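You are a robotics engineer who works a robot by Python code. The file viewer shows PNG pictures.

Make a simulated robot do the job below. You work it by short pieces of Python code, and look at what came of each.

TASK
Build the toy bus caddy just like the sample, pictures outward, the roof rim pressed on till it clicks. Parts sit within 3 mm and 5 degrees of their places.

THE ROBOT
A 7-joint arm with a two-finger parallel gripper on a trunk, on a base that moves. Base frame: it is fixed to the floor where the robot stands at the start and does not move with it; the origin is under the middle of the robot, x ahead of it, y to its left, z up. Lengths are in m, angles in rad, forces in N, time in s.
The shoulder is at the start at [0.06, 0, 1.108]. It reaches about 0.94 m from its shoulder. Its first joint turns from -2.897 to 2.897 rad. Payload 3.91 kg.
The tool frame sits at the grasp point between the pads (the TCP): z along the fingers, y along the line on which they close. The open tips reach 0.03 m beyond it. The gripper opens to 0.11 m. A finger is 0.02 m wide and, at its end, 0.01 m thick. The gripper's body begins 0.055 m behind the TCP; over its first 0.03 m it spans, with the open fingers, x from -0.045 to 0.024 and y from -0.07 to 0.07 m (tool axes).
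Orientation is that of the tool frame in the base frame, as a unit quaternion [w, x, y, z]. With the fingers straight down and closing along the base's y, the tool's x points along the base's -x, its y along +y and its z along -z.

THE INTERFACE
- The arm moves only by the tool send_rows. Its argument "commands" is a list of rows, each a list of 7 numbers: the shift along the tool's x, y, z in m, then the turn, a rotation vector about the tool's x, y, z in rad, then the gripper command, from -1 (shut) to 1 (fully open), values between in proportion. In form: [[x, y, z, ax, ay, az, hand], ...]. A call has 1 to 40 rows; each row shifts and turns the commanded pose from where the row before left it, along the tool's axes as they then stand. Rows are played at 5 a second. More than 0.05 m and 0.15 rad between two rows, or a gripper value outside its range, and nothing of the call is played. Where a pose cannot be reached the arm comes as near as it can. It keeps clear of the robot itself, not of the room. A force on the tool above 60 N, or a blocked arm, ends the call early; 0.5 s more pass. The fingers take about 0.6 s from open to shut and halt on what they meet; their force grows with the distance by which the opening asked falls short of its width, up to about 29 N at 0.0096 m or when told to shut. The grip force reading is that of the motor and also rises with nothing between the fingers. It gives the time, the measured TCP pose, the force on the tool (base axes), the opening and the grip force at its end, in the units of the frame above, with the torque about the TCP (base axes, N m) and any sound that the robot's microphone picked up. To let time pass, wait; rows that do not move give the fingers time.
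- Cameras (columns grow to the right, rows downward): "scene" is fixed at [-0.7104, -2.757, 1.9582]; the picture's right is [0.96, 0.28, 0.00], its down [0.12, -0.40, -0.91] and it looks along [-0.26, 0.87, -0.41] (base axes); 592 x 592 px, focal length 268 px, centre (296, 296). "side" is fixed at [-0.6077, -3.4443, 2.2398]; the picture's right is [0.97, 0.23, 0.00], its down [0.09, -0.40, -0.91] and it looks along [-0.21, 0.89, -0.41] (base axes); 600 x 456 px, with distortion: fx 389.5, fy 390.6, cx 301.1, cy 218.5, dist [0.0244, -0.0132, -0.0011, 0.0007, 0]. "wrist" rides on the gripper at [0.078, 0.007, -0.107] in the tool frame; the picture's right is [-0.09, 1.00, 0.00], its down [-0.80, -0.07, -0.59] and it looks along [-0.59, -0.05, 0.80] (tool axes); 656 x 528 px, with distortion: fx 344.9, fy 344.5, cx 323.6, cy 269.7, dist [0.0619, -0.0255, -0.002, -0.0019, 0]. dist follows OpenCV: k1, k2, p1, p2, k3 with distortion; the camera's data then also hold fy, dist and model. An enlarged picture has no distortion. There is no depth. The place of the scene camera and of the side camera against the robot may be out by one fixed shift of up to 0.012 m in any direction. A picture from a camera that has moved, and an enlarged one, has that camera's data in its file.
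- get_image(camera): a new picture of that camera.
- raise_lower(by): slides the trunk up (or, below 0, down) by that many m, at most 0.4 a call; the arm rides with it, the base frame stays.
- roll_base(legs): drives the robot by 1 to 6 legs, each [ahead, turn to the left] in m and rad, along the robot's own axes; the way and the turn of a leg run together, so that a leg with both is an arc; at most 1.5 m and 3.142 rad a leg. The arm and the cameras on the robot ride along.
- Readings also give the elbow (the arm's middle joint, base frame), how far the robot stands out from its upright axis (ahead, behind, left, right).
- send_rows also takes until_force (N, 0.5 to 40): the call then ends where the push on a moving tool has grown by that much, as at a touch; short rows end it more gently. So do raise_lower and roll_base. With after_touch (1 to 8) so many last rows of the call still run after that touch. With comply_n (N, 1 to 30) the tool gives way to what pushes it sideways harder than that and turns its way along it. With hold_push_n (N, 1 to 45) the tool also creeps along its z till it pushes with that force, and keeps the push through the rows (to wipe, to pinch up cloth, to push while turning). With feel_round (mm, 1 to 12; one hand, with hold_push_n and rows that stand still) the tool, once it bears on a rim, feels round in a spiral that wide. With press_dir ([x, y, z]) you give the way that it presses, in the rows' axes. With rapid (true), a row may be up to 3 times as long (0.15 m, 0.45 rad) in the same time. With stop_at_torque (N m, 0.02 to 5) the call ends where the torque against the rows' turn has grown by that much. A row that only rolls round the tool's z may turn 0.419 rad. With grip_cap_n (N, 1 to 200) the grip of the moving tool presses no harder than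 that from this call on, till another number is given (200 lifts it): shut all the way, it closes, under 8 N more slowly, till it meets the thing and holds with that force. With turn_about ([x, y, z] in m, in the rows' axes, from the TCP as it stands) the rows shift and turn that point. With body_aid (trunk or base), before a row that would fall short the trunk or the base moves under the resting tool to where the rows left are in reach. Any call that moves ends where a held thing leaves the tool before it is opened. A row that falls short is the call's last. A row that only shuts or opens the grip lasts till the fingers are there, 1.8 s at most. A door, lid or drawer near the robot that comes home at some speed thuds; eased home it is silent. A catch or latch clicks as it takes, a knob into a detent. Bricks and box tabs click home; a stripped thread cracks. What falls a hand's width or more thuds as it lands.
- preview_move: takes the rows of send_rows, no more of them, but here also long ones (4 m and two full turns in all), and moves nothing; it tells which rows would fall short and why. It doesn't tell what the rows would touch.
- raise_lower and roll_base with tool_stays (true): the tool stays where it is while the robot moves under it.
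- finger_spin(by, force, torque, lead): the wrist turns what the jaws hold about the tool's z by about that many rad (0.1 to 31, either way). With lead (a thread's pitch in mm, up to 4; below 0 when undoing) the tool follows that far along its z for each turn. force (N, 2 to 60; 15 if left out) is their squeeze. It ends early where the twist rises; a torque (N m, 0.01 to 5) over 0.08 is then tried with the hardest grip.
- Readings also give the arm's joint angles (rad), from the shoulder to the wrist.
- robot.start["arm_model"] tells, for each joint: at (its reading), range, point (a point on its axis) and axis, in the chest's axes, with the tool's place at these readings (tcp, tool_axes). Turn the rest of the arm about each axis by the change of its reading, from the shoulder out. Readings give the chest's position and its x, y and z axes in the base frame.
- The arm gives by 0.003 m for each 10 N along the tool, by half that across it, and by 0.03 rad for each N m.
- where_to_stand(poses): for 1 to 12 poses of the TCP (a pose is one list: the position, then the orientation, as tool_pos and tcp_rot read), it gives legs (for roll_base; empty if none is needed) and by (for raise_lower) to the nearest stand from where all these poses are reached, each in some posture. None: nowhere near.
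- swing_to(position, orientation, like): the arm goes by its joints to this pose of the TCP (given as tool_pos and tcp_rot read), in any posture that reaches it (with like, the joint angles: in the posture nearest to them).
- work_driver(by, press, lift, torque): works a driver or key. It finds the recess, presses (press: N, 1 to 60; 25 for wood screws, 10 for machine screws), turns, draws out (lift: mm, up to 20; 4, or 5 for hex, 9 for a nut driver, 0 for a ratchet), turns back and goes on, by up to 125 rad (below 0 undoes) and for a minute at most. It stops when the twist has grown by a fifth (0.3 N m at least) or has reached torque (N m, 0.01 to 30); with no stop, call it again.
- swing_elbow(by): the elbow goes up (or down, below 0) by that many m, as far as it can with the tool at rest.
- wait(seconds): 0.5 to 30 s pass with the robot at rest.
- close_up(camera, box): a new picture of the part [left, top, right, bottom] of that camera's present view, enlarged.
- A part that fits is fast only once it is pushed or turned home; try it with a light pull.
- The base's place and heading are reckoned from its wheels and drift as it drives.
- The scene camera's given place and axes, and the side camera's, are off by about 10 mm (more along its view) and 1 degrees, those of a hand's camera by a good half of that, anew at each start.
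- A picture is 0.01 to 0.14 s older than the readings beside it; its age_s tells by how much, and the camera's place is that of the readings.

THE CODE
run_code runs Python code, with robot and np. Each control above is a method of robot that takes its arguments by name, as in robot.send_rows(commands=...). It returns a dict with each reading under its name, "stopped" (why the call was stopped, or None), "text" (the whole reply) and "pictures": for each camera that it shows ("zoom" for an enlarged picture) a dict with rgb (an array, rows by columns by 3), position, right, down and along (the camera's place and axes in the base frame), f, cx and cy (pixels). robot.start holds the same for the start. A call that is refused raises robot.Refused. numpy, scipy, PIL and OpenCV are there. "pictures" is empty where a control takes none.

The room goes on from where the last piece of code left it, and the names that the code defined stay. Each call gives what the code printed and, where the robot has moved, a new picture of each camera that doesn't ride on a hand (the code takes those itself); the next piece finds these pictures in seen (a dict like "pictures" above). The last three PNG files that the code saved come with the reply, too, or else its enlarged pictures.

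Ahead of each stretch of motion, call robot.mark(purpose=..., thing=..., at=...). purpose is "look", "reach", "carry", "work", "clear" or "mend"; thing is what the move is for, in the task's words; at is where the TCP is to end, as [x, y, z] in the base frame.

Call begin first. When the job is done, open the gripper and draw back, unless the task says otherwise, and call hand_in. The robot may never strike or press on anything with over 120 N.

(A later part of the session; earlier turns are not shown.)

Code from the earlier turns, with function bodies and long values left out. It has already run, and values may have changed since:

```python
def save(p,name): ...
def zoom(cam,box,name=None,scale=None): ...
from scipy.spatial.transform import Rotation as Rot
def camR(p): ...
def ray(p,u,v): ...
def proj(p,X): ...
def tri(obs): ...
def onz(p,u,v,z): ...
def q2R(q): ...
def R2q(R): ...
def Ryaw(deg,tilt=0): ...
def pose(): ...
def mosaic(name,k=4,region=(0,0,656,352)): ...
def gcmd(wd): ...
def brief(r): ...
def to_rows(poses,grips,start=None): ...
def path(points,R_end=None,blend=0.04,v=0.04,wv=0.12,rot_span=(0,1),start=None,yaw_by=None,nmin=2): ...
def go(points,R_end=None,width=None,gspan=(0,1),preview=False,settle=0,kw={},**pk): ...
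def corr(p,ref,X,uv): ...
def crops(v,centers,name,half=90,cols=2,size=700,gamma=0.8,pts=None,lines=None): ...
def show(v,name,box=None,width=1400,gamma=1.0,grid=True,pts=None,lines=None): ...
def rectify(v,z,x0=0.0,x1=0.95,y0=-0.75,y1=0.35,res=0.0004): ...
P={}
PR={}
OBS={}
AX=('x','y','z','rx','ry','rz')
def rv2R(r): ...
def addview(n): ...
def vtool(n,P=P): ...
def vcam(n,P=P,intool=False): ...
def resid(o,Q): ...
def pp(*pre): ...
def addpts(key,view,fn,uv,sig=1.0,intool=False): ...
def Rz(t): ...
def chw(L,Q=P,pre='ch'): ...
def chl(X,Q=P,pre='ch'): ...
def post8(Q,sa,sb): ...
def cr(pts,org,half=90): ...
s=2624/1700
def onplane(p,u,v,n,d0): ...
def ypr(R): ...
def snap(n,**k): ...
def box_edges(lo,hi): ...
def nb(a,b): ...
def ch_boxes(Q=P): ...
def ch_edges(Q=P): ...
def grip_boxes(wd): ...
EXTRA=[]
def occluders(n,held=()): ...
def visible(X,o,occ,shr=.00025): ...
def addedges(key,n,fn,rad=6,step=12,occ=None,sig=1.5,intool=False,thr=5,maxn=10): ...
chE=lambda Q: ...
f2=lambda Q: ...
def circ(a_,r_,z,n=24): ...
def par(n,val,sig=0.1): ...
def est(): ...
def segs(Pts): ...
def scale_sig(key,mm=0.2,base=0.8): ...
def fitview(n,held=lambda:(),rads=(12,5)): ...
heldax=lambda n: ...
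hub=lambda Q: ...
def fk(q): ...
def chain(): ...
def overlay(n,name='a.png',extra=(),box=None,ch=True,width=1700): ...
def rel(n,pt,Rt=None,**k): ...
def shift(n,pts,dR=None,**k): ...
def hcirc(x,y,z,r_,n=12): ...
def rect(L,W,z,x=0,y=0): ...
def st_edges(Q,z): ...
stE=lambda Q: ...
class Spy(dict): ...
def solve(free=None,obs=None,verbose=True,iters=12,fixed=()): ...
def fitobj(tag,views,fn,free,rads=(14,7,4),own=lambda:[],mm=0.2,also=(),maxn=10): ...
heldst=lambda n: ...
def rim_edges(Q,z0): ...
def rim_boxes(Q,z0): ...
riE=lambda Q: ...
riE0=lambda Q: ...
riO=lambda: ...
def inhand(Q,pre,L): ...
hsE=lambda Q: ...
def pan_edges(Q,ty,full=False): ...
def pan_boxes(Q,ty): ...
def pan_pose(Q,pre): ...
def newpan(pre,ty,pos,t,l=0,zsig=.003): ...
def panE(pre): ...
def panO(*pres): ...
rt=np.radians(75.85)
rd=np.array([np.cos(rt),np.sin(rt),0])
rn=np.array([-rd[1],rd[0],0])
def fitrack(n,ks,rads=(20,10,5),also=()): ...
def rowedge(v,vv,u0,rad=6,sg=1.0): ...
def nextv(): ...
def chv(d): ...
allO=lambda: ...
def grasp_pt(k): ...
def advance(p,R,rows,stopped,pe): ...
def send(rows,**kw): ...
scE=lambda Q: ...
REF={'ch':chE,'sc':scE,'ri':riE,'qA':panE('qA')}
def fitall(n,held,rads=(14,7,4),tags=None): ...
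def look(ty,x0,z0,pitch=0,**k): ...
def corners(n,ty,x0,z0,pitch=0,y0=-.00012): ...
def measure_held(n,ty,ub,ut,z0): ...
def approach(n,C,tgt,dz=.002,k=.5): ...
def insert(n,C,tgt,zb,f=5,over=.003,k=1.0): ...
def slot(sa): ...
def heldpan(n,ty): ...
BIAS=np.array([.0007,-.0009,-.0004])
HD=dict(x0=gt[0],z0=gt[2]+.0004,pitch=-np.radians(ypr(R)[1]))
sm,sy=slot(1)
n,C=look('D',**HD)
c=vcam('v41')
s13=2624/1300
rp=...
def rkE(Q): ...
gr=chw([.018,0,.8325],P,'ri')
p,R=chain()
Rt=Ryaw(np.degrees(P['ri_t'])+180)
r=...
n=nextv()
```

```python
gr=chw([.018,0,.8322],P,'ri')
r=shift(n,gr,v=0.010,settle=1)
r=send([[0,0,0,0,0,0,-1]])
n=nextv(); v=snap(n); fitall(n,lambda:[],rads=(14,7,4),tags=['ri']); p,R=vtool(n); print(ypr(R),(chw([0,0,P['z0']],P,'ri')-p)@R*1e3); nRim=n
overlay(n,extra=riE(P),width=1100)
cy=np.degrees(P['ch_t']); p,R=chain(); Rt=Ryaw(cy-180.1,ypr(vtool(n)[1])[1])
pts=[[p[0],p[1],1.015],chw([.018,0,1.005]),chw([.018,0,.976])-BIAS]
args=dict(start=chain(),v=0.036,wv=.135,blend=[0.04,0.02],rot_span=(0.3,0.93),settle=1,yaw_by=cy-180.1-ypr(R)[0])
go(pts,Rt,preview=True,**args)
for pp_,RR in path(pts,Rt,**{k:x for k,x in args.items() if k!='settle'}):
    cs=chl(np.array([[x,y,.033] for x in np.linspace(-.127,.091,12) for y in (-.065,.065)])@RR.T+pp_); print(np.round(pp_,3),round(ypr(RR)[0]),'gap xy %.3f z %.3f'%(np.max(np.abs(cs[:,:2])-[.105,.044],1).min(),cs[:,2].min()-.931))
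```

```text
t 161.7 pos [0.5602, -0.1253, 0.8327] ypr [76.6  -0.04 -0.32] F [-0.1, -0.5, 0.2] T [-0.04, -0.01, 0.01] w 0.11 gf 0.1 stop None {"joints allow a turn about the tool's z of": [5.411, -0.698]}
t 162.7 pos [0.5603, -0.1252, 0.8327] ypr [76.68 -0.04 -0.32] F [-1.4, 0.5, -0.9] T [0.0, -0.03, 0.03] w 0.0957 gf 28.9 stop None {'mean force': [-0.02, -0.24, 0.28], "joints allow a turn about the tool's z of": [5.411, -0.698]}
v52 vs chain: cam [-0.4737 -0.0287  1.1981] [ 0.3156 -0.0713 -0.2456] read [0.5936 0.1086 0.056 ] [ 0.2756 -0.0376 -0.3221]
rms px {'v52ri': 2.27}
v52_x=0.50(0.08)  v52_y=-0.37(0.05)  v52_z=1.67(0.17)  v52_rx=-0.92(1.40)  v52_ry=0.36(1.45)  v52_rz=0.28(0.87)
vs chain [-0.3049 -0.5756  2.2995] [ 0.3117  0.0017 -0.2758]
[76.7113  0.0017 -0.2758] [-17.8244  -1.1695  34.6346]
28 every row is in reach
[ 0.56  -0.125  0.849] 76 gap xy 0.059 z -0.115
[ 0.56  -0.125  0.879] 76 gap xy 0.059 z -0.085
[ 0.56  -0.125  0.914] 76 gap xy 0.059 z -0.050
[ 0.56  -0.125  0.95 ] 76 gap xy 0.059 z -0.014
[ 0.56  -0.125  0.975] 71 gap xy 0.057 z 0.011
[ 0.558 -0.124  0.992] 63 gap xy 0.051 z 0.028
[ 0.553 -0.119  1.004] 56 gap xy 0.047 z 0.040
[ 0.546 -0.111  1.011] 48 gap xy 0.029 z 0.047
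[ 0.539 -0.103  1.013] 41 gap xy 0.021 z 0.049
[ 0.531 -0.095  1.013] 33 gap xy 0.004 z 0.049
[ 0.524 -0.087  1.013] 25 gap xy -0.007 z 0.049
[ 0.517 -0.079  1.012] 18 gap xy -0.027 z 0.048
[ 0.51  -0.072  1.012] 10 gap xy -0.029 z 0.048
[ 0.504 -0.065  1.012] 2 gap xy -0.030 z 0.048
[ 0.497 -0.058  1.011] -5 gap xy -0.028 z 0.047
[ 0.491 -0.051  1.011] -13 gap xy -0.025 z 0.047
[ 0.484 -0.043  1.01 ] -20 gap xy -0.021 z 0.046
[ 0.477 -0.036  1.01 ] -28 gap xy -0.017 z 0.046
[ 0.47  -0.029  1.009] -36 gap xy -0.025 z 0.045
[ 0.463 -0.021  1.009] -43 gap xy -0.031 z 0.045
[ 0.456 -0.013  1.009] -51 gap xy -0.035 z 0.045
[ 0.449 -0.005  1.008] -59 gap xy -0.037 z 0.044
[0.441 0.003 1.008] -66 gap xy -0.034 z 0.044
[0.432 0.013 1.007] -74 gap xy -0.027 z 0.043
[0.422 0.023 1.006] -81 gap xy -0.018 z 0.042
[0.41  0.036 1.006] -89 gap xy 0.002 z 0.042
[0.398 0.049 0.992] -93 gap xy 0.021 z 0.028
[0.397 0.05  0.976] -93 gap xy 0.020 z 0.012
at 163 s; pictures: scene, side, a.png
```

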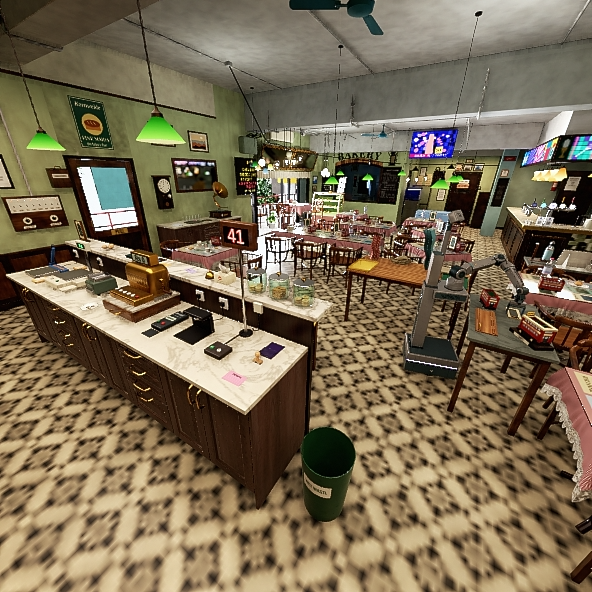

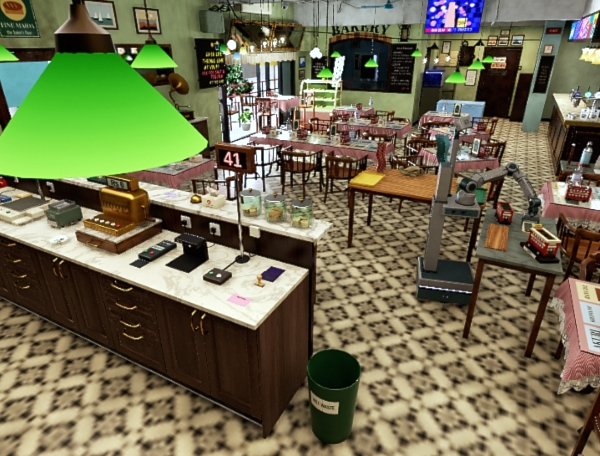

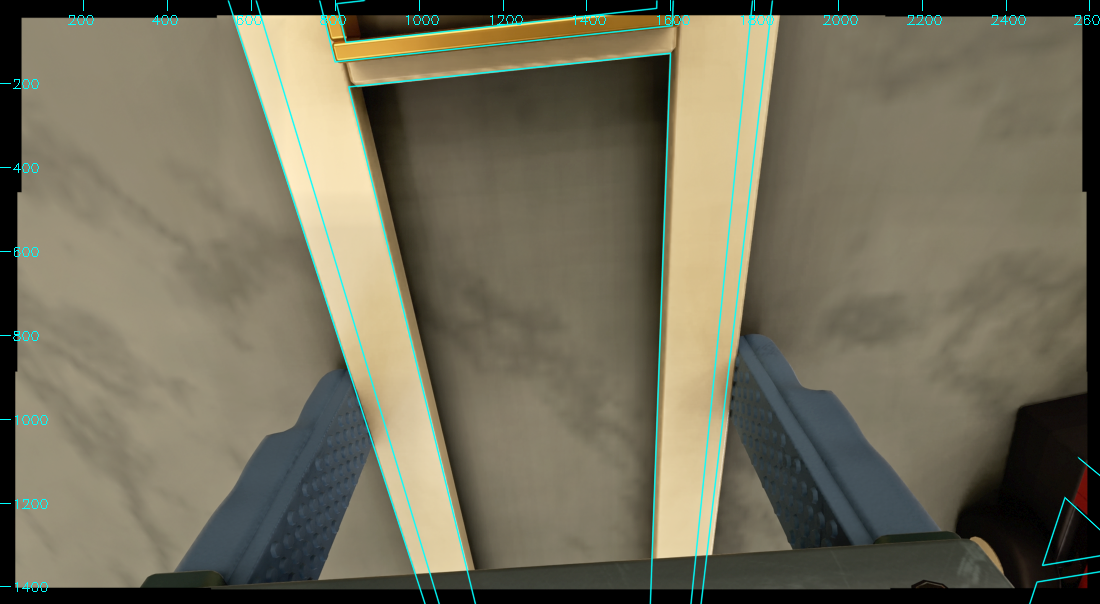

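```python
del OBS[nRim+'ri']; del REF['ri']
robot.mark(purpose='carry',thing='roof rim',at=list(chw([.018,0,.958])))
r=go(pts,Rt,**args)
n=nextv(); v=snap(n); print(r['joint angles'],r['elbow'])
for k in AX: par('hr_'+k,0,.002 if len(k)==1 else .01)
par('hr_x',-.018,.002); par('hr_z',.033,.001)
FL=np.diag([1.,-1,-1])
hrE=lambda Q:inhand(Q,'hr',rim_edges(Q,0)@FL)
def heldrim(n,infl=0):
    def f():
        p,R=vtool(n); return [(p+R@[P['hr_x'],P['hr_y'],P['hr_z']],R@rv2R([P['hr_rx'],P['hr_ry'],P['hr_rz']])@FL,[(lo-infl,hi+infl) for lo,hi in rim_boxes(P,0)])]
    return f
def fitrim(n,rads=(12,7,4)):
    for rad in rads: addedges('hr',n,hrE,rad=rad,intool=True,maxn=24,occ=occluders(n,heldrim(n)())[1:2]+heldrim(n)()); scale_sig('hr',.2); solve(['hr_'],['hr'],verbose=rad==rads[-1])
    pp('hr'); uv=OBS.pop('hr')['uv']; return uv
def rimpose(n):
    p,R=vtool(n); X=chl(inhand(P,'hr',np.array([[.105,.044,0],[.105,-.044,0],[-.105,.044,0],[-.105,-.044,0]])@FL)@R.T+p); d=X[:2].mean(0)-X[2:].mean(0)
    print('rim corners',X*1e3,'centre',X.mean(0)*1e3,'yaw',np.degrees(np.arctan2(d[1],d[0]))); return X
uv=fitrim(n); fitall(n,heldrim(n,.001),rads=(14,7,4)); X=rimpose(n)
p,R=vtool(n); overlay(n,extra=np.vstack([f(P) for t,f in REF.items() if t!='ch']+[hrE(P)@R.T+p]),width=1500)
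show(v,'b.png',width=1500,gamma=.7,pts=np.vstack([uv]+[OBS[n+t]['uv'] for t in REF if n+t in OBS]))
zoom('scene',[472,276,516,320],'z1.png',1.7);
```

```text
t 168.8 pos [0.3982, 0.048, 0.9753] ypr [-92.11   0.     0.16] F [-0.1, 0.8, -0.1] T [0.01, -0.02, -0.03] w 0.0957 gf 29.2 stop None {"joints allow a turn about the tool's z of": [2.443, -4.363]}
v53 vs chain: cam [ 0.8198 -2.2602  1.2025] [0.6157 0.0711 0.1288] read [ 1.0329 -2.4328 -1.1   ] [0.4203 0.0013 0.162 ]
[1.85, -1.168, 1.532, 2.361, 1.255, 1.314, 0.569] [0.1913, 0.3232, 1.261]
rms px {'hr': 1.15}
hr_x=-17.83(0.04)  hr_y=-0.23(0.03)  hr_z=32.19(0.10)  hr_rx=-2.81(2.84)  hr_ry=-2.65(1.61)  hr_rz=4.74(0.51)
rms px {'v53ch': 0.87, 'v53sc': 0.35, 'v53qA': 0.9, 'v53qB': 2.05, 'v53qD': 0.6, 'v53qE': 2.11, 'v53rk': 0.35}
v53_x=-0.31(0.12)  v53_y=0.62(0.09)  v53_z=-0.30(0.13)  v53_rx=-0.84(0.70)  v53_ry=0.49(0.92)  v53_rz=0.28(0.55)
vs chain [-1.6984 -0.6839 -0.2523] [ 0.5341 -0.0126  0.1189]
rim corners [[ 104.207    44.3755  943.4529]
 [ 104.457   -43.6231  943.8836]
 [-105.7913   43.7818  944.0467]
 [-105.5413  -44.2168  944.4774]] centre [ -0.6671   0.0794 943.9652] yaw 0.16198106133502885
at 169 s; pictures: scene, side, a.png, b.png, z1.png
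```

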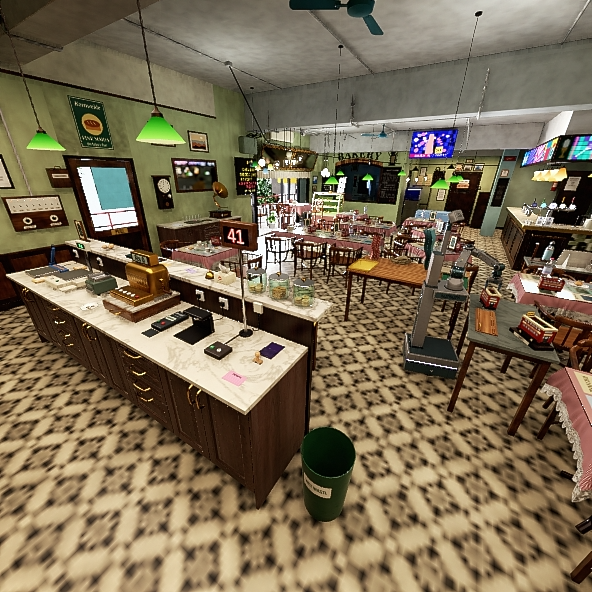

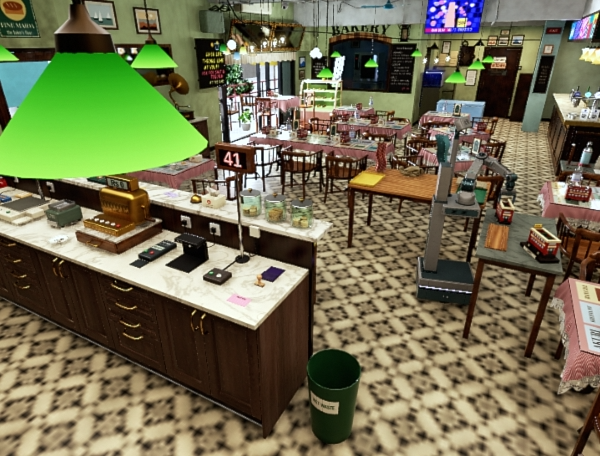

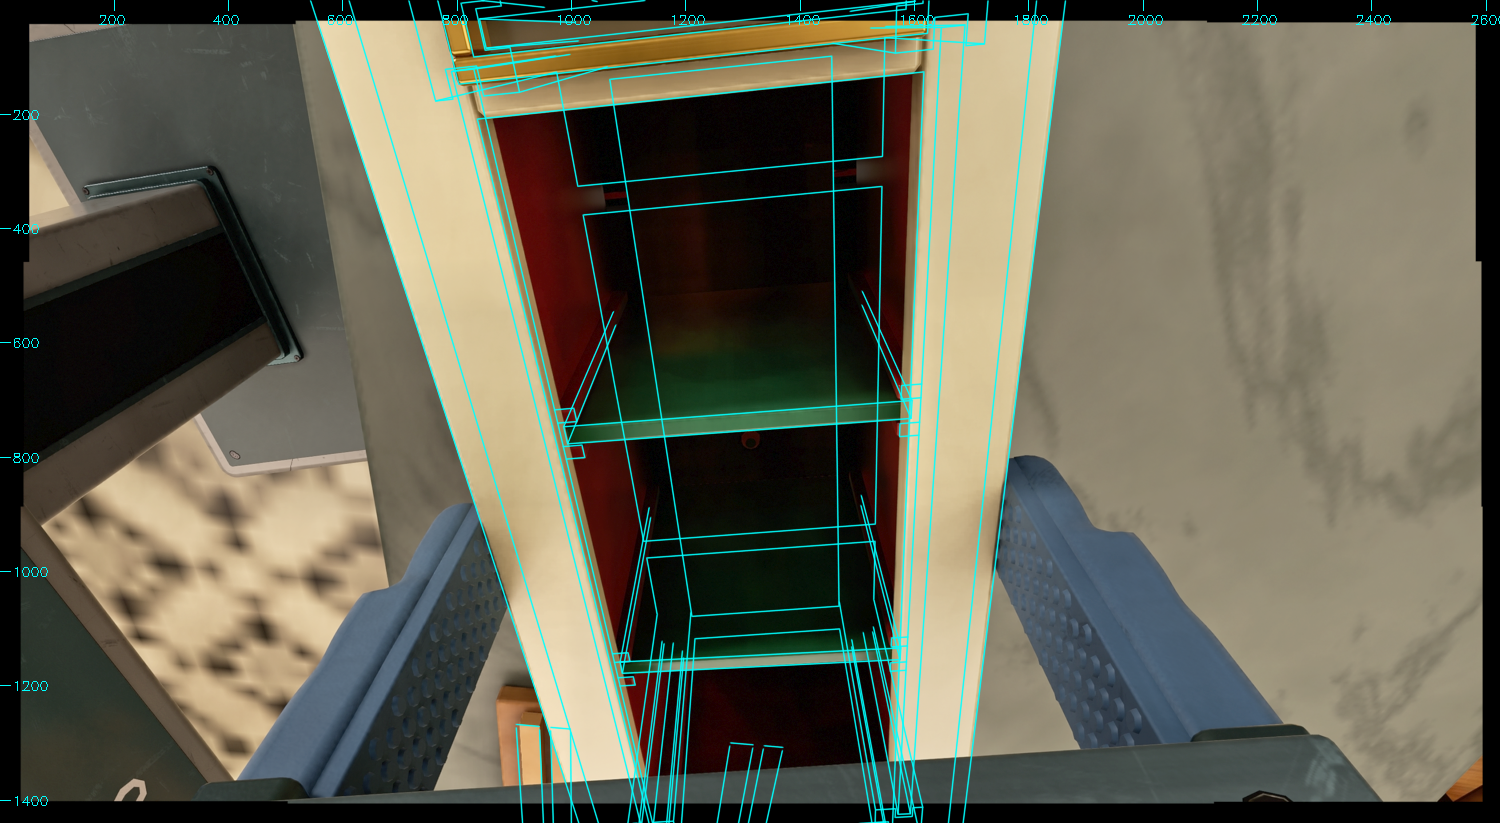

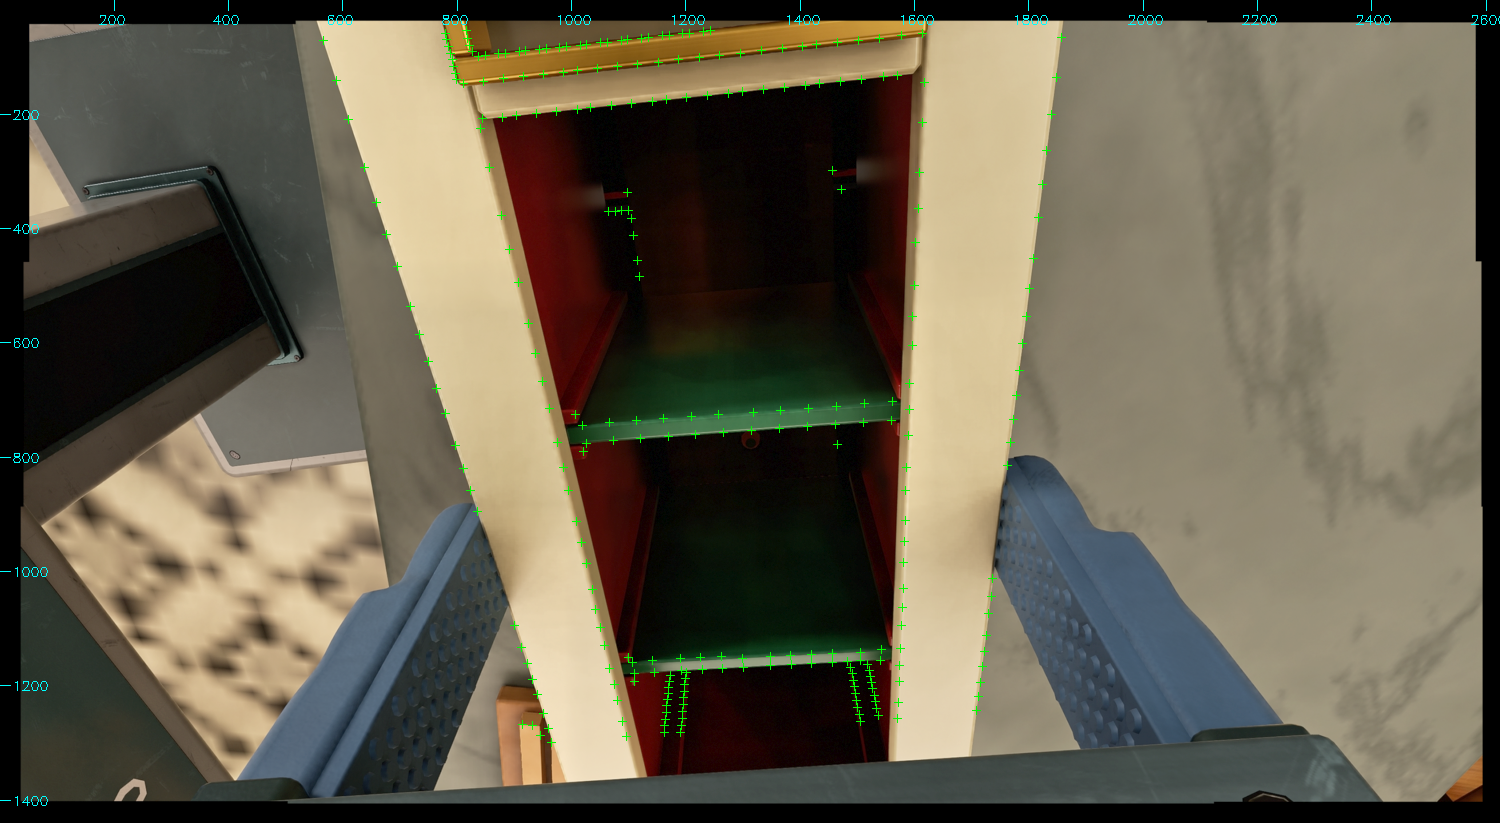

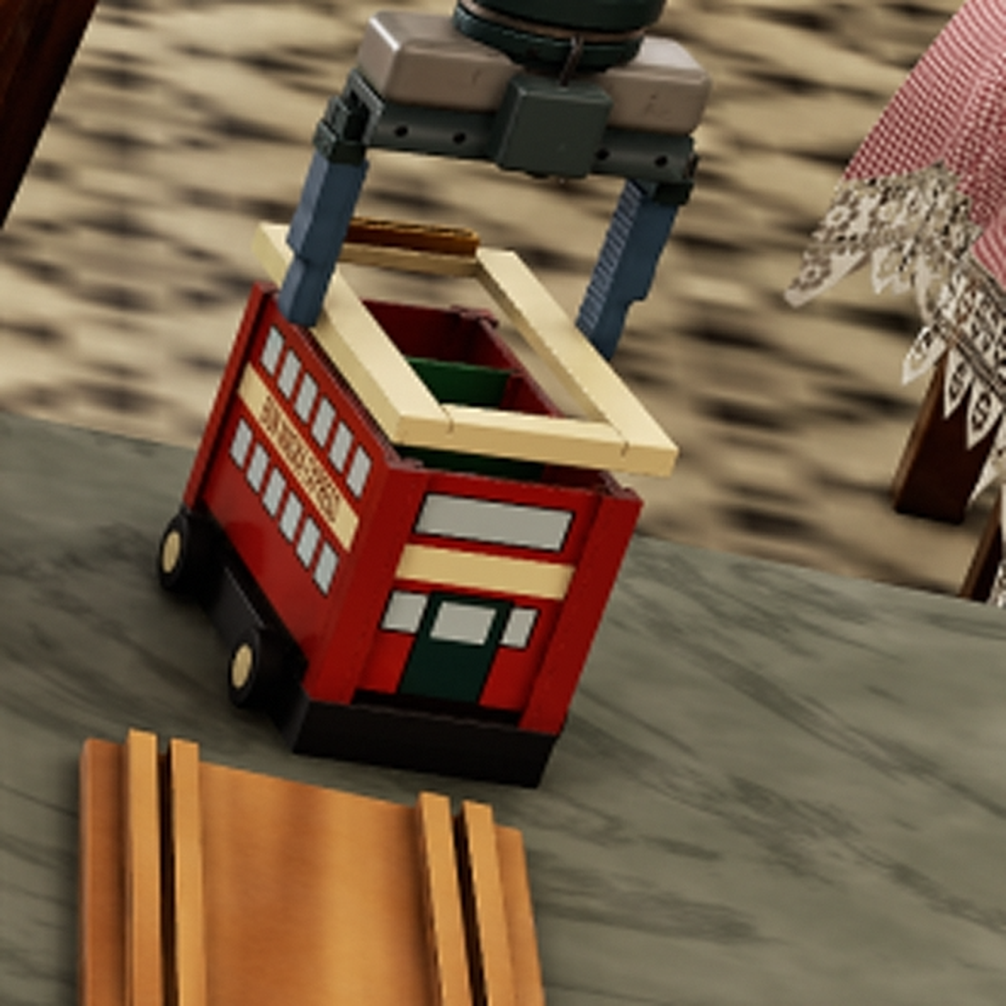

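```python
c=vcam('v15'); A,B=onz(c,314*s,40*s,.7995),onz(c,448*s,780*s,.7995); d=A-B
par('te_b',0);par('te_t',np.arctan2(d[1],d[0])); TE0=(A+B)/2
teE=lambda Q:np.array([[[a_,Q['te_b'],0],[a_+.06,Q['te_b'],0]] for a_ in np.arange(-.15,.16,.06)])@Rz(Q['te_t']).T+TE0
fitobj('te',['v15','v16','v20','v21','v22','v23','v24'],teE,['te_'],rads=(8,4,3),maxn=6); REF['te']=teE
fitall(n,heldrim(n,.001),rads=(5,3)); X=rimpose(n)
p,R=vtool(n); d=np.array([0,0,P['cd_zt']+.0025])-X.mean(0); print(d)
r=shift(n,[p+chv(d*[1,1,.25]),p+chv(d)],v=0.003,blend=.001,kw=dict(until_force=4),settle=1)
def lookrim():
    n=nextv(); v=snap(n); fitrim(n,(6,4)); fitall(n,heldrim(n,.001),rads=(12,6,3)); X=rimpose(n); print(v['joints'])
    p,R=vtool(n); overlay(n,extra=np.vstack([f(P) for t,f in REF.items() if t!='ch']+[hrE(P)@R.T+p]),width=1100); return n,X
n,X=lookrim()
```

```text
rms px {'v15te': 0.92, 'v20te': 0.31, 'v21te': 0.2, 'v22te': 0.37, 'v23te': 0.13, 'v24te': 0.29}
rms px {'v53ch': 0.93, 'v53sc': 0.36, 'v53qA': 0.78, 'v53qB': 2.06, 'v53qD': 0.64, 'v53qE': 1.0, 'v53rk': 0.53, 'v53te': 0.32}
v53_x=-0.05(0.09)  v53_y=0.73(0.08)  v53_z=0.06(0.12)  v53_rx=-0.08(0.65)  v53_ry=2.39(0.57)  v53_rz=-0.49(0.46)
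vs chain [-1.5762 -0.9419  0.1069] [0.4896 0.0266 0.0087]
rim corners [[ 104.3855   44.1129  943.956 ]
 [ 104.5669  -43.8865  944.2171]
 [-105.6136   43.6813  944.4079]
 [-105.4322  -44.3182  944.669 ]] centre [ -0.5233  -0.1026 944.3125] yaw 0.11776989247931799
[ 0.0005  0.0001 -0.0108]
t 170.3 pos [0.3979, 0.049, 0.9679] ypr [-92.11   0.     0.16] F [0.4, 0.2, 0.0] T [0.02, -0.01, 0.01] w 0.0957 gf 29.2 stop None {"joints allow a turn about the tool's z of": [2.443, -4.363]}
v54 vs chain: cam [ 0.2918 -0.8402  0.5636] [ 0.5567 -0.0691  0.1185] read [ 0.8132 -1.96    2.2686] [0.4203 0.0013 0.162 ]
rms px {'hr': 1.11}
hr_x=-17.81(0.04)  hr_y=-0.19(0.03)  hr_z=32.26(0.10)  hr_rx=-2.18(2.82)  hr_ry=-1.75(1.58)  hr_rz=4.34(0.50)
rms px {'v54ch': 1.36, 'v54sc': 0.29, 'v54qA': 0.52, 'v54qB': 2.17, 'v54qD': 0.89, 'v54qE': 0.77, 'v54rk': 0.47, 'v54te': 0.19}
v54_x=-0.20(0.12)  v54_y=-0.10(0.09)  v54_z=-0.57(0.13)  v54_rx=0.52(0.64)  v54_ry=2.43(0.71)  v54_rz=0.98(0.55)
vs chain [-1.4827 -0.417   0.85  ] [ 0.5446 -0.0093  0.0001]
rim corners [[ 104.9433   44.8377  933.9303]
 [ 105.2446  -43.1616  934.1224]
 [-105.0551   44.1195  934.3242]
 [-104.7538  -43.8797  934.5163]] centre [  0.0947   0.479  934.2233] yaw 0.1959356365372713
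[1.857, -1.176, 1.56, 2.368, 1.283, 1.299, 0.56]
at 170 s; pictures: scene, side, a.png
```

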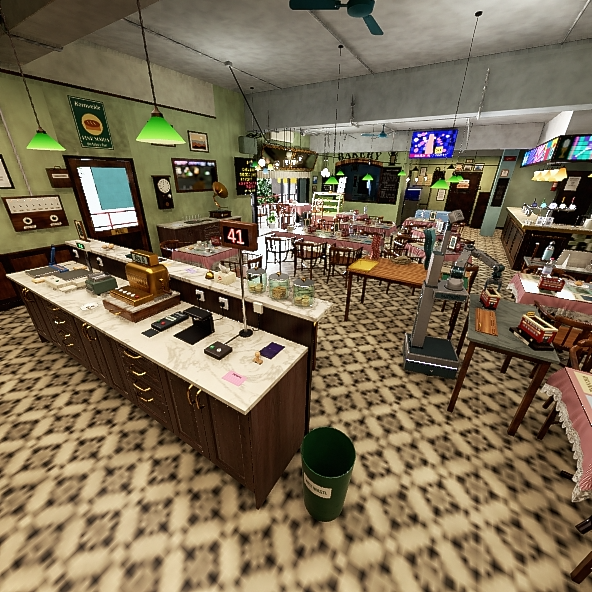

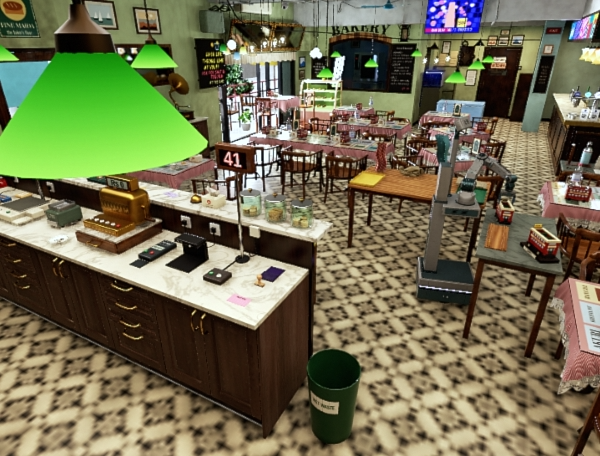

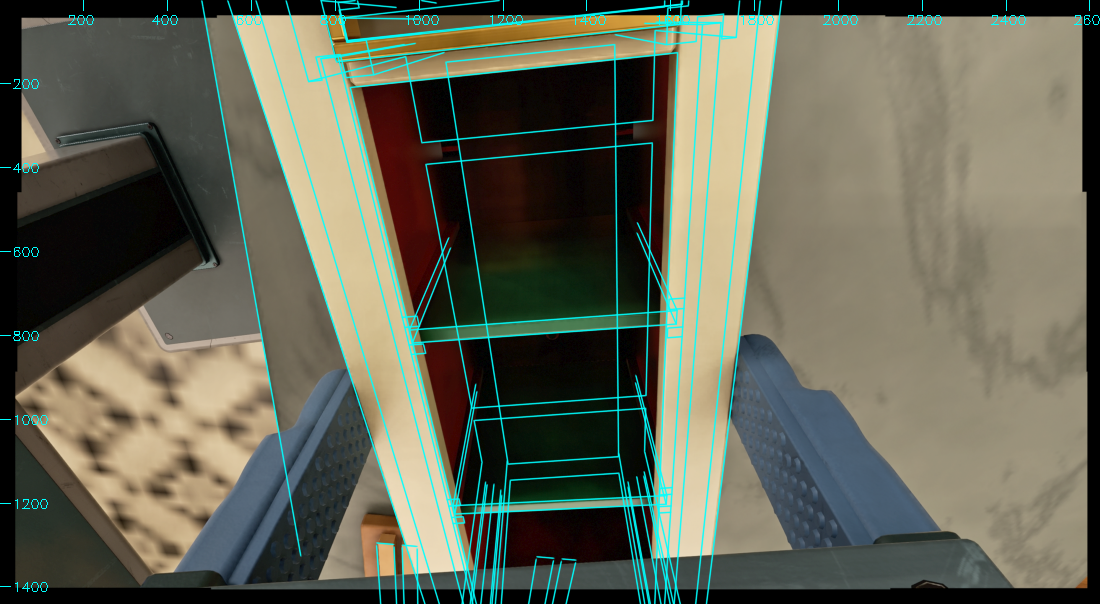

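```python
d=chv([-.0001,-.00045,0]); zs=np.arange(.0007,.015,.0013)
p,R=chain(); r=send(to_rows([(p+d-[0,0,z],R) for z in zs],[-1]*len(zs),chain())+[[0,0,0,0,0,0,-1]],until_force=4)
print(r['text']); n,X=lookrim()
zoom('scene',[472,276,516,320],'z1.png',1.7);
```

```text
t 172.4 pos [0.3979, 0.0495, 0.9602] ypr [-91.94  -0.16  -0.16] F [1.7, -2.0, -1.5] T [0.17, 0.31, 0.02] w 0.0957 gf 29.1 stop stopped in row 8: the force on the tool changed by as much as was asked; the commanded pose now lies on the row's line, as far along as the tool got {"joints allow a turn about the tool's z of": [2.443, -4.363], 'heard': 'snap', 'stopped in row 8': "the force on the tool changed by as much as was asked; the commanded pose now lies on the row's line, as far along as the tool got"}
t: 172.4
tool_pos: [0.3979, 0.0495, 0.9602]
tcp_rot: [0.0, 0.719, 0.695, -0.002]
contact_force: [1.7, -2.0, -1.5]
torque: [0.17, 0.31, 0.02]
grip_width: 0.0957
gripper_force: 29.1
joint angles: [1.866, -1.183, 1.583, 2.367, 1.297, 1.29, 0.559]
elbow: [0.1969, 0.324, 1.2524]
joints allow a turn about the tool's z of: [2.443, -4.363]
trunk travel left (down, up): [-0.554, 0.056]
robot x, y, heading: [-0.0015, -0.0015, 0.001]
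stands out: [0.462, 0.25, 0.406, 0.258]
chest position: [-0.0009, 0.0006, 1.1088]
chest axes: [[1.0, -0.0002, -0.0002], [0.0002, 1.0, -0.0001], [0.0002, 0.0001, 1.0]]
heard: snap
stopped in row 8: the force on the tool changed by as much as was asked; the commanded pose now lies on the row's line, as far along as the tool got
v55 vs chain: cam [ 0.4091 -2.8909 -0.6497] [ 0.638  -0.1127 -0.2795] read [ 0.3679 -1.3411  0.6497] [ 0.5826 -0.1665 -0.1593]
rms px {'hr': 1.11}
hr_x=-17.81(0.04)  hr_y=-0.23(0.03)  hr_z=32.26(0.10)  hr_rx=-4.36(2.82)  hr_ry=-0.83(1.59)  hr_rz=4.77(0.51)
rms px {'v55ch': 1.17, 'v55sc': 0.5, 'v55qA': 0.5, 'v55qB': 2.43, 'v55qD': 0.86, 'v55qE': 1.74, 'v55te': 0.26}
v55_x=0.44(0.12)  v55_y=0.40(0.09)  v55_z=-0.68(0.13)  v55_rx=-0.18(0.81)  v55_ry=2.42(0.74)  v55_rz=-0.87(0.57)
vs chain [-1.6834 -0.904  -0.6784] [ 0.561  -0.1548 -0.3574]
rim corners [[ 104.5625   44.1185  926.3691]
 [ 104.8509  -43.8808  926.2053]
 [-105.4351   43.429   927.1086]
 [-105.1467  -44.5704  926.9448]] centre [ -0.2921  -0.2259 926.657 ] yaw 0.18814489648062097
[1.866, -1.183, 1.583, 2.367, 1.297, 1.29, 0.559]
at 172 s; pictures: scene, side, a.png, z1.png
```

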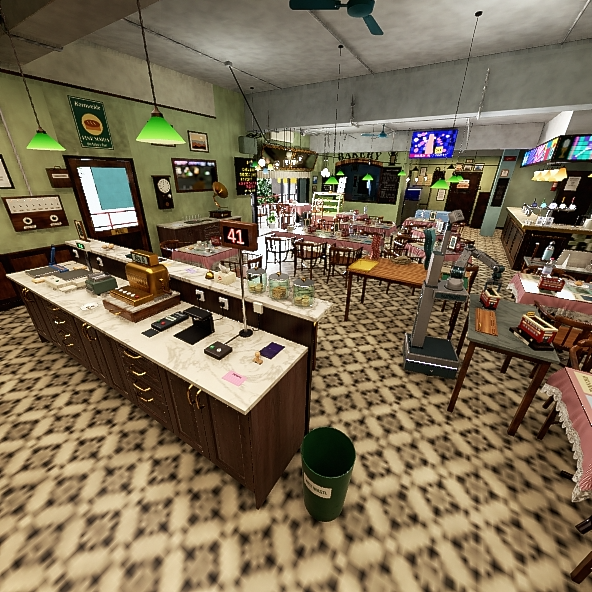

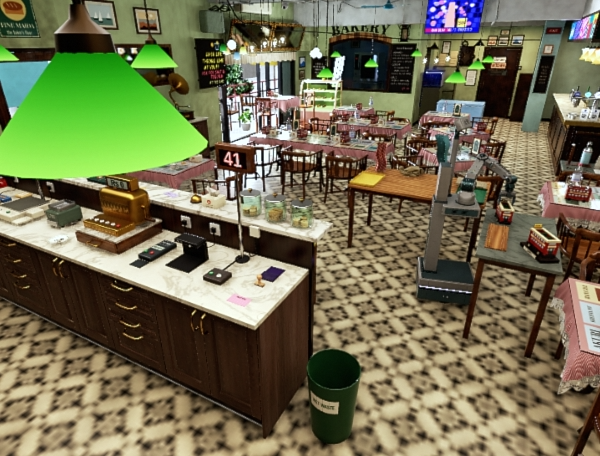

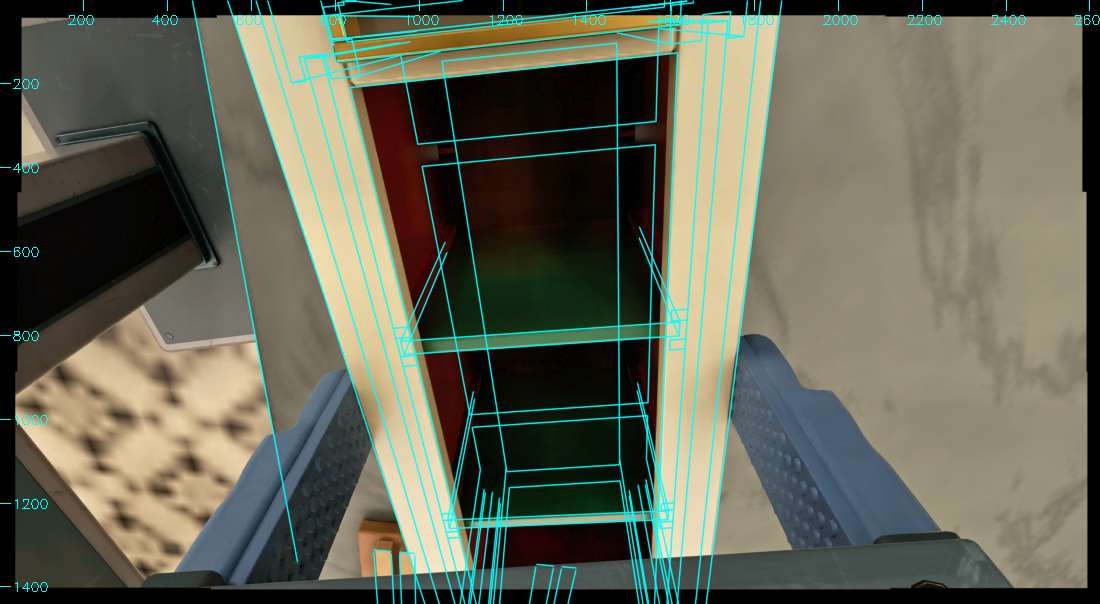

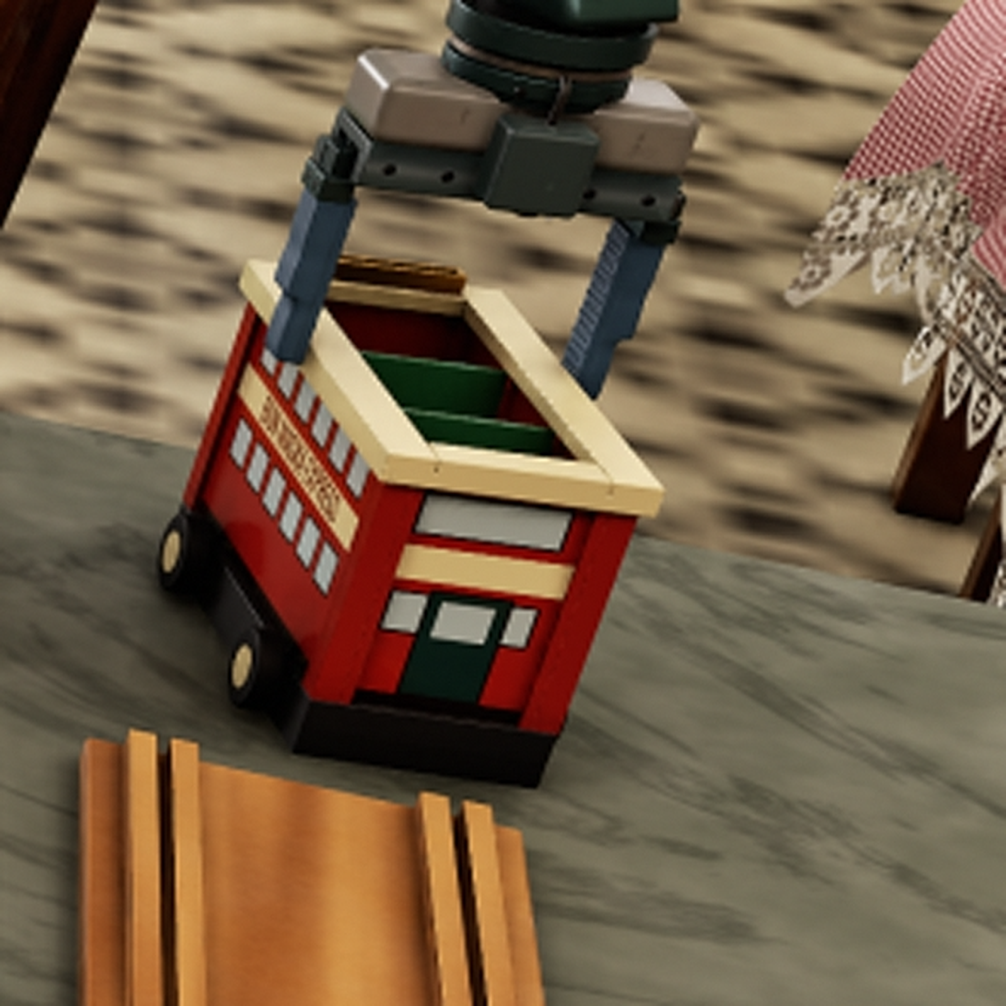

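```python
robot.mark(purpose='work',thing='roof rim',at=list(chw([.018,0,.958])))
zs=np.arange(.0012,.010,.0012)
p,R=chain(); r=send(to_rows([(p-[0,0,z],R) for z in zs],[-1]*len(zs),chain())+[[0,0,0,0,0,0,-1]],until_force=20)
n,X=lookrim()
```

```text
t 174.6 pos [0.3979, 0.0494, 0.9601] ypr [-91.94  -0.16  -0.16] F [-0.2, -1.2, 1.0] T [-0.04, -0.06, -0.01] w 0.0957 gf 29.1 stop stopped in row 8: the force on the tool changed by as much as was asked; the commanded pose now lies on the row's line, as far along as the tool got {"joints allow a turn about the tool's z of": [2.443, -4.363], 'stopped in row 8': "the force on the tool changed by as much as was asked; the commanded pose now lies on the row's line, as far along as the tool got"}
v56 vs chain: cam [ 0.3706 -2.9278 -0.6254] [ 0.6268 -0.0787 -0.2396] read [ 0.3679 -1.4411  0.6254] [ 0.5826 -0.1665 -0.1593]
rms px {'hr': 1.1}
hr_x=-17.82(0.04)  hr_y=-0.20(0.03)  hr_z=32.19(0.10)  hr_rx=-1.04(2.82)  hr_ry=-1.55(1.59)  hr_rz=4.27(0.50)
rms px {'v56ch': 1.39, 'v56sc': 0.64, 'v56qA': 0.59, 'v56qB': 2.38, 'v56qD': 1.17, 'v56qE': 1.73, 'v56te': 0.23}
v56_x=0.51(0.11)  v56_y=0.50(0.09)  v56_z=-0.63(0.12)  v56_rx=-0.57(0.77)  v56_ry=2.17(0.72)  v56_rz=-1.18(0.53)
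vs chain [-1.6412 -0.9526 -0.6273] [ 0.5373 -0.1597 -0.3225]
rim corners [[ 104.5932   44.0383  926.4599]
 [ 104.8882  -43.9603  926.0575]
 [-105.4037   43.3302  927.3689]
 [-105.1087  -44.6684  926.9665]] centre [ -0.2578  -0.3151 926.7132] yaw 0.19320471247948937
[1.866, -1.18, 1.585, 2.367, 1.295, 1.286, 0.559]
at 175 s; pictures: scene, side, a.png
```

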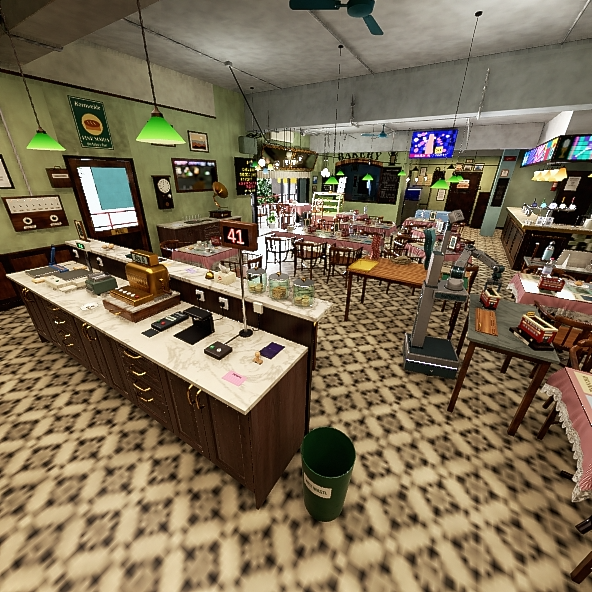

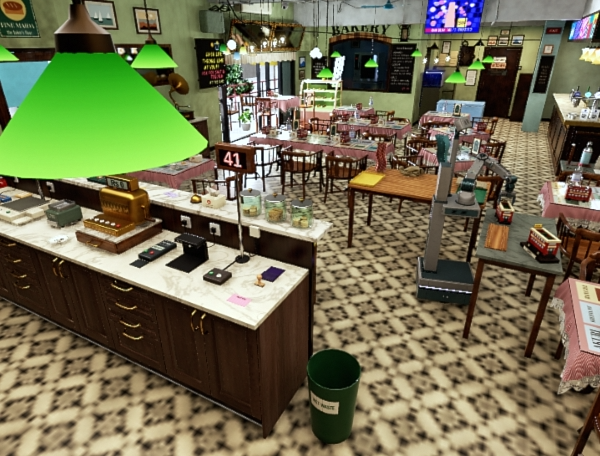

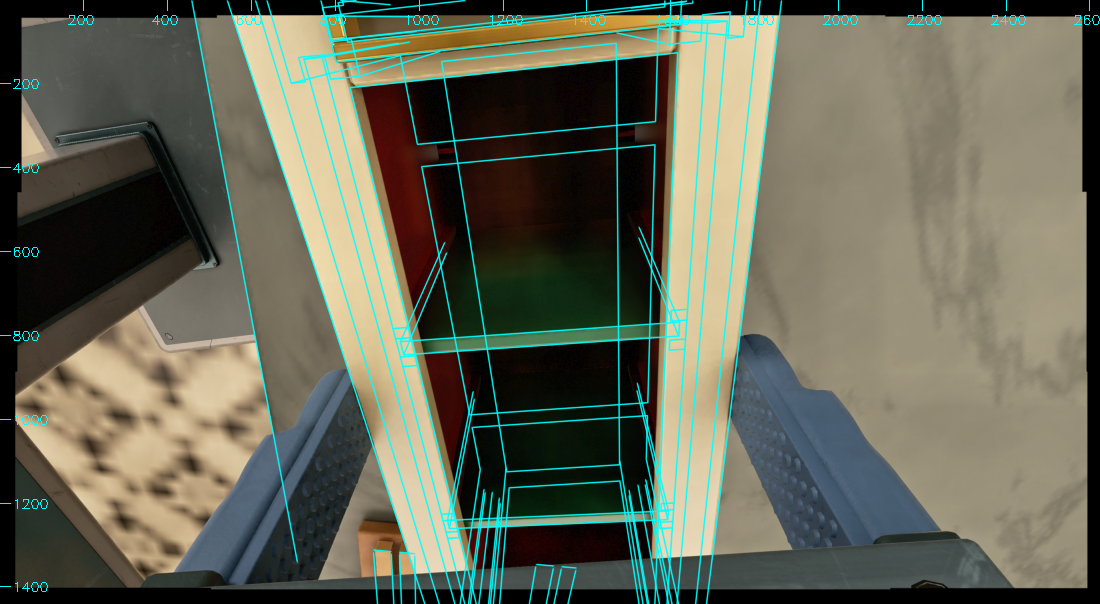

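```python
robot.mark(purpose='work',thing='roof rim',at=list(chw([.018,0,.9605])))
p,R=chain(); r=send(to_rows([(p+[0,0,z],R) for z in (.0008,.0016)],[-1]*2,chain())+[[0,0,0,0,0,0,-1]]*3)
n,X=lookrim()
```

```text
t 175.6 pos [0.3978, 0.0494, 0.9601] ypr [-91.94  -0.16  -0.16] F [0.3, -1.2, -2.4] T [0.13, 0.43, 0.05] w 0.0957 gf 28.7 stop None {'mean force': [0.79, -0.33, -3.06], "joints allow a turn about the tool's z of": [2.443, -4.363]}
v57 vs chain: cam [ 0.3091 -2.8957 -2.1522] [ 0.6274 -0.0609 -0.22  ] read [ 0.2679 -1.4411 -0.9746] [ 0.5826 -0.1665 -0.1593]
rms px {'hr': 1.12}
hr_x=-17.81(0.04)  hr_y=-0.22(0.03)  hr_z=32.22(0.10)  hr_rx=-1.98(2.81)  hr_ry=-1.40(1.58)  hr_rz=4.40(0.50)
rms px {'v57ch': 1.19, 'v57sc': 0.67, 'v57qA': 0.6, 'v57qB': 2.29, 'v57qD': 1.15, 'v57qE': 1.71, 'v57te': 0.24}
v57_x=0.56(0.12)  v57_y=0.47(0.10)  v57_z=-0.66(0.14)  v57_rx=-0.11(0.85)  v57_ry=2.10(0.76)  v57_rz=-0.99(0.56)
vs chain [-1.6633 -0.9237 -2.226 ] [ 0.5485 -0.1239 -0.31  ]
rim corners [[ 104.5972   44.0777  926.4461]
 [ 104.8981  -43.9213  926.1451]
 [-105.4002   43.3572  927.193 ]
 [-105.0994  -44.6418  926.892 ]] centre [ -0.2511  -0.2821 926.6691] yaw 0.19659454043869776
[1.866, -1.18, 1.585, 2.367, 1.297, 1.286, 0.557]
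at 176 s; pictures: scene, side, a.png
```

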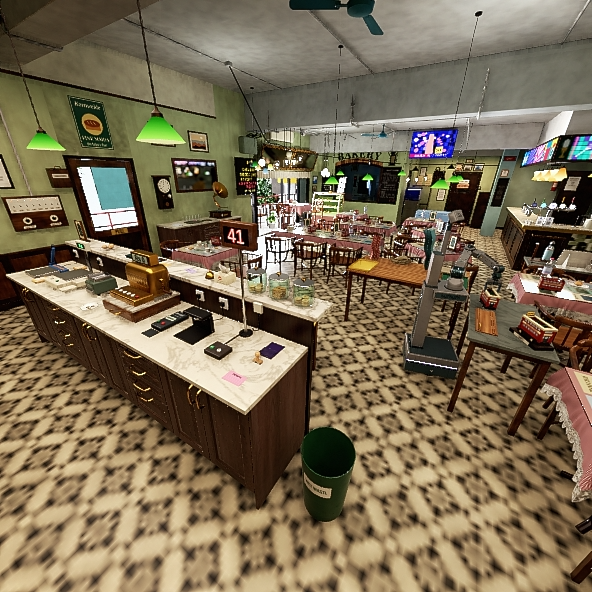

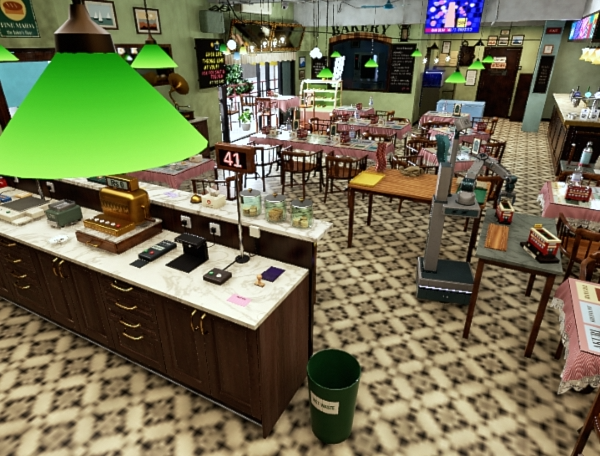

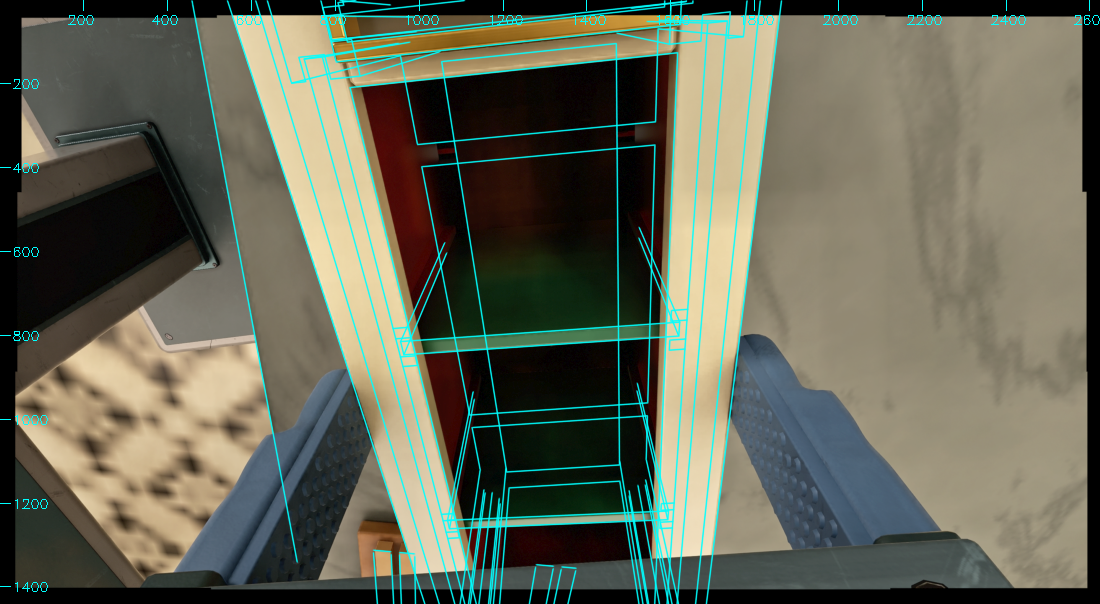

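```python
CP=np.array([0,0,1.1085])
def ik(p,R,q0):
    q=np.array(q0,float)
    for _ in range(60):
        p1,R1,J=fk(q); q+=.7*np.linalg.pinv(J)@np.r_[p-CP-p1,Rot.from_matrix(R@R1.T).as_rotvec()]
    return q
pG=grasp_pt('pG'); print(pG); pp('pG','Gd')
qa=ik(np.array(r['tool_pos'])+[0,0,.05],pose()[1],r['joint angles']); print(qa)
for q3 in (0,.4):
    tg=np.array([pG[0],pG[1],.93]); qb=ik(tg,Ryaw(75.7),[1.33+q3*.7,.65,q3,1.85,-q3*.7,.6,-2.6+q3]); print(qb)
    for t in np.linspace(0,1,11):
        p1,R1,_=fk(qa+(qb-qa)*t); print(np.round(p1+CP,3),np.round(ypr(R1)))
```

```text
[ 0.1824 -0.5097  0.843 ]
pG_x=183.07(0.18)  pG_y=-509.92(0.21)  pG_z=842.98(0.29)  pG_t=1319.96(1.82)  pG_l=25.89(9.15)  pG_p=0.02(0.69)
Gd_L=24.79(0.08)  Gd_T=1.88(0.03)  Gd_H=31.00(2.00)
[ 1.824  -1.1247  1.4488  2.3319  1.1578  1.3502  0.6093]
[ 1.3454  0.6867  0.0136  1.7559 -0.0134  0.6993 -2.646 ]
[0.398 0.049 1.01 ] [-92.  -0.  -0.]
[0.417 0.033 1.082] [-71.  -2.   7.]
[ 0.424 -0.005  1.148] [-52.  -8.  12.]
[ 0.422 -0.061  1.198] [-36. -15.  13.]
[ 0.41  -0.132  1.228] [-20. -22.   9.]
[ 0.391 -0.213  1.231] [ -5. -26.   2.]
[ 0.365 -0.295  1.208] [ 11. -25.  -5.]
[ 0.331 -0.37   1.16 ] [ 26. -20. -11.]
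[ 0.289 -0.434  1.092] [ 41. -12. -12.]
[ 0.24  -0.48   1.012] [57. -4. -8.]
[ 0.182 -0.51   0.93 ] [76.  0.  0.]
[ 1.6187  0.7228  0.3866  1.7558 -0.3799  0.7376 -2.3563]
[0.398 0.049 1.01 ] [-92.  -0.  -0.]
[0.41  0.027 1.072] [-72.  -1.   4.]
[ 0.414 -0.012  1.127] [-54.  -4.   6.]
[ 0.41  -0.068  1.171] [-37.  -9.   7.]
[ 0.397 -0.137  1.198] [-21. -13.   4.]
[ 0.377 -0.214  1.205] [ -5. -15.   0.]
[ 0.35  -0.292  1.188] [ 10. -15.  -5.]
[ 0.316 -0.367  1.15 ] [ 26. -11.  -8.]
[ 0.276 -0.43   1.091] [41. -6. -8.]
[ 0.231 -0.479  1.016] [57. -2. -5.]
[ 0.182 -0.51   0.93 ] [76.  0. -0.]
at 176 s; pictures: none, as the robot has not moved
```

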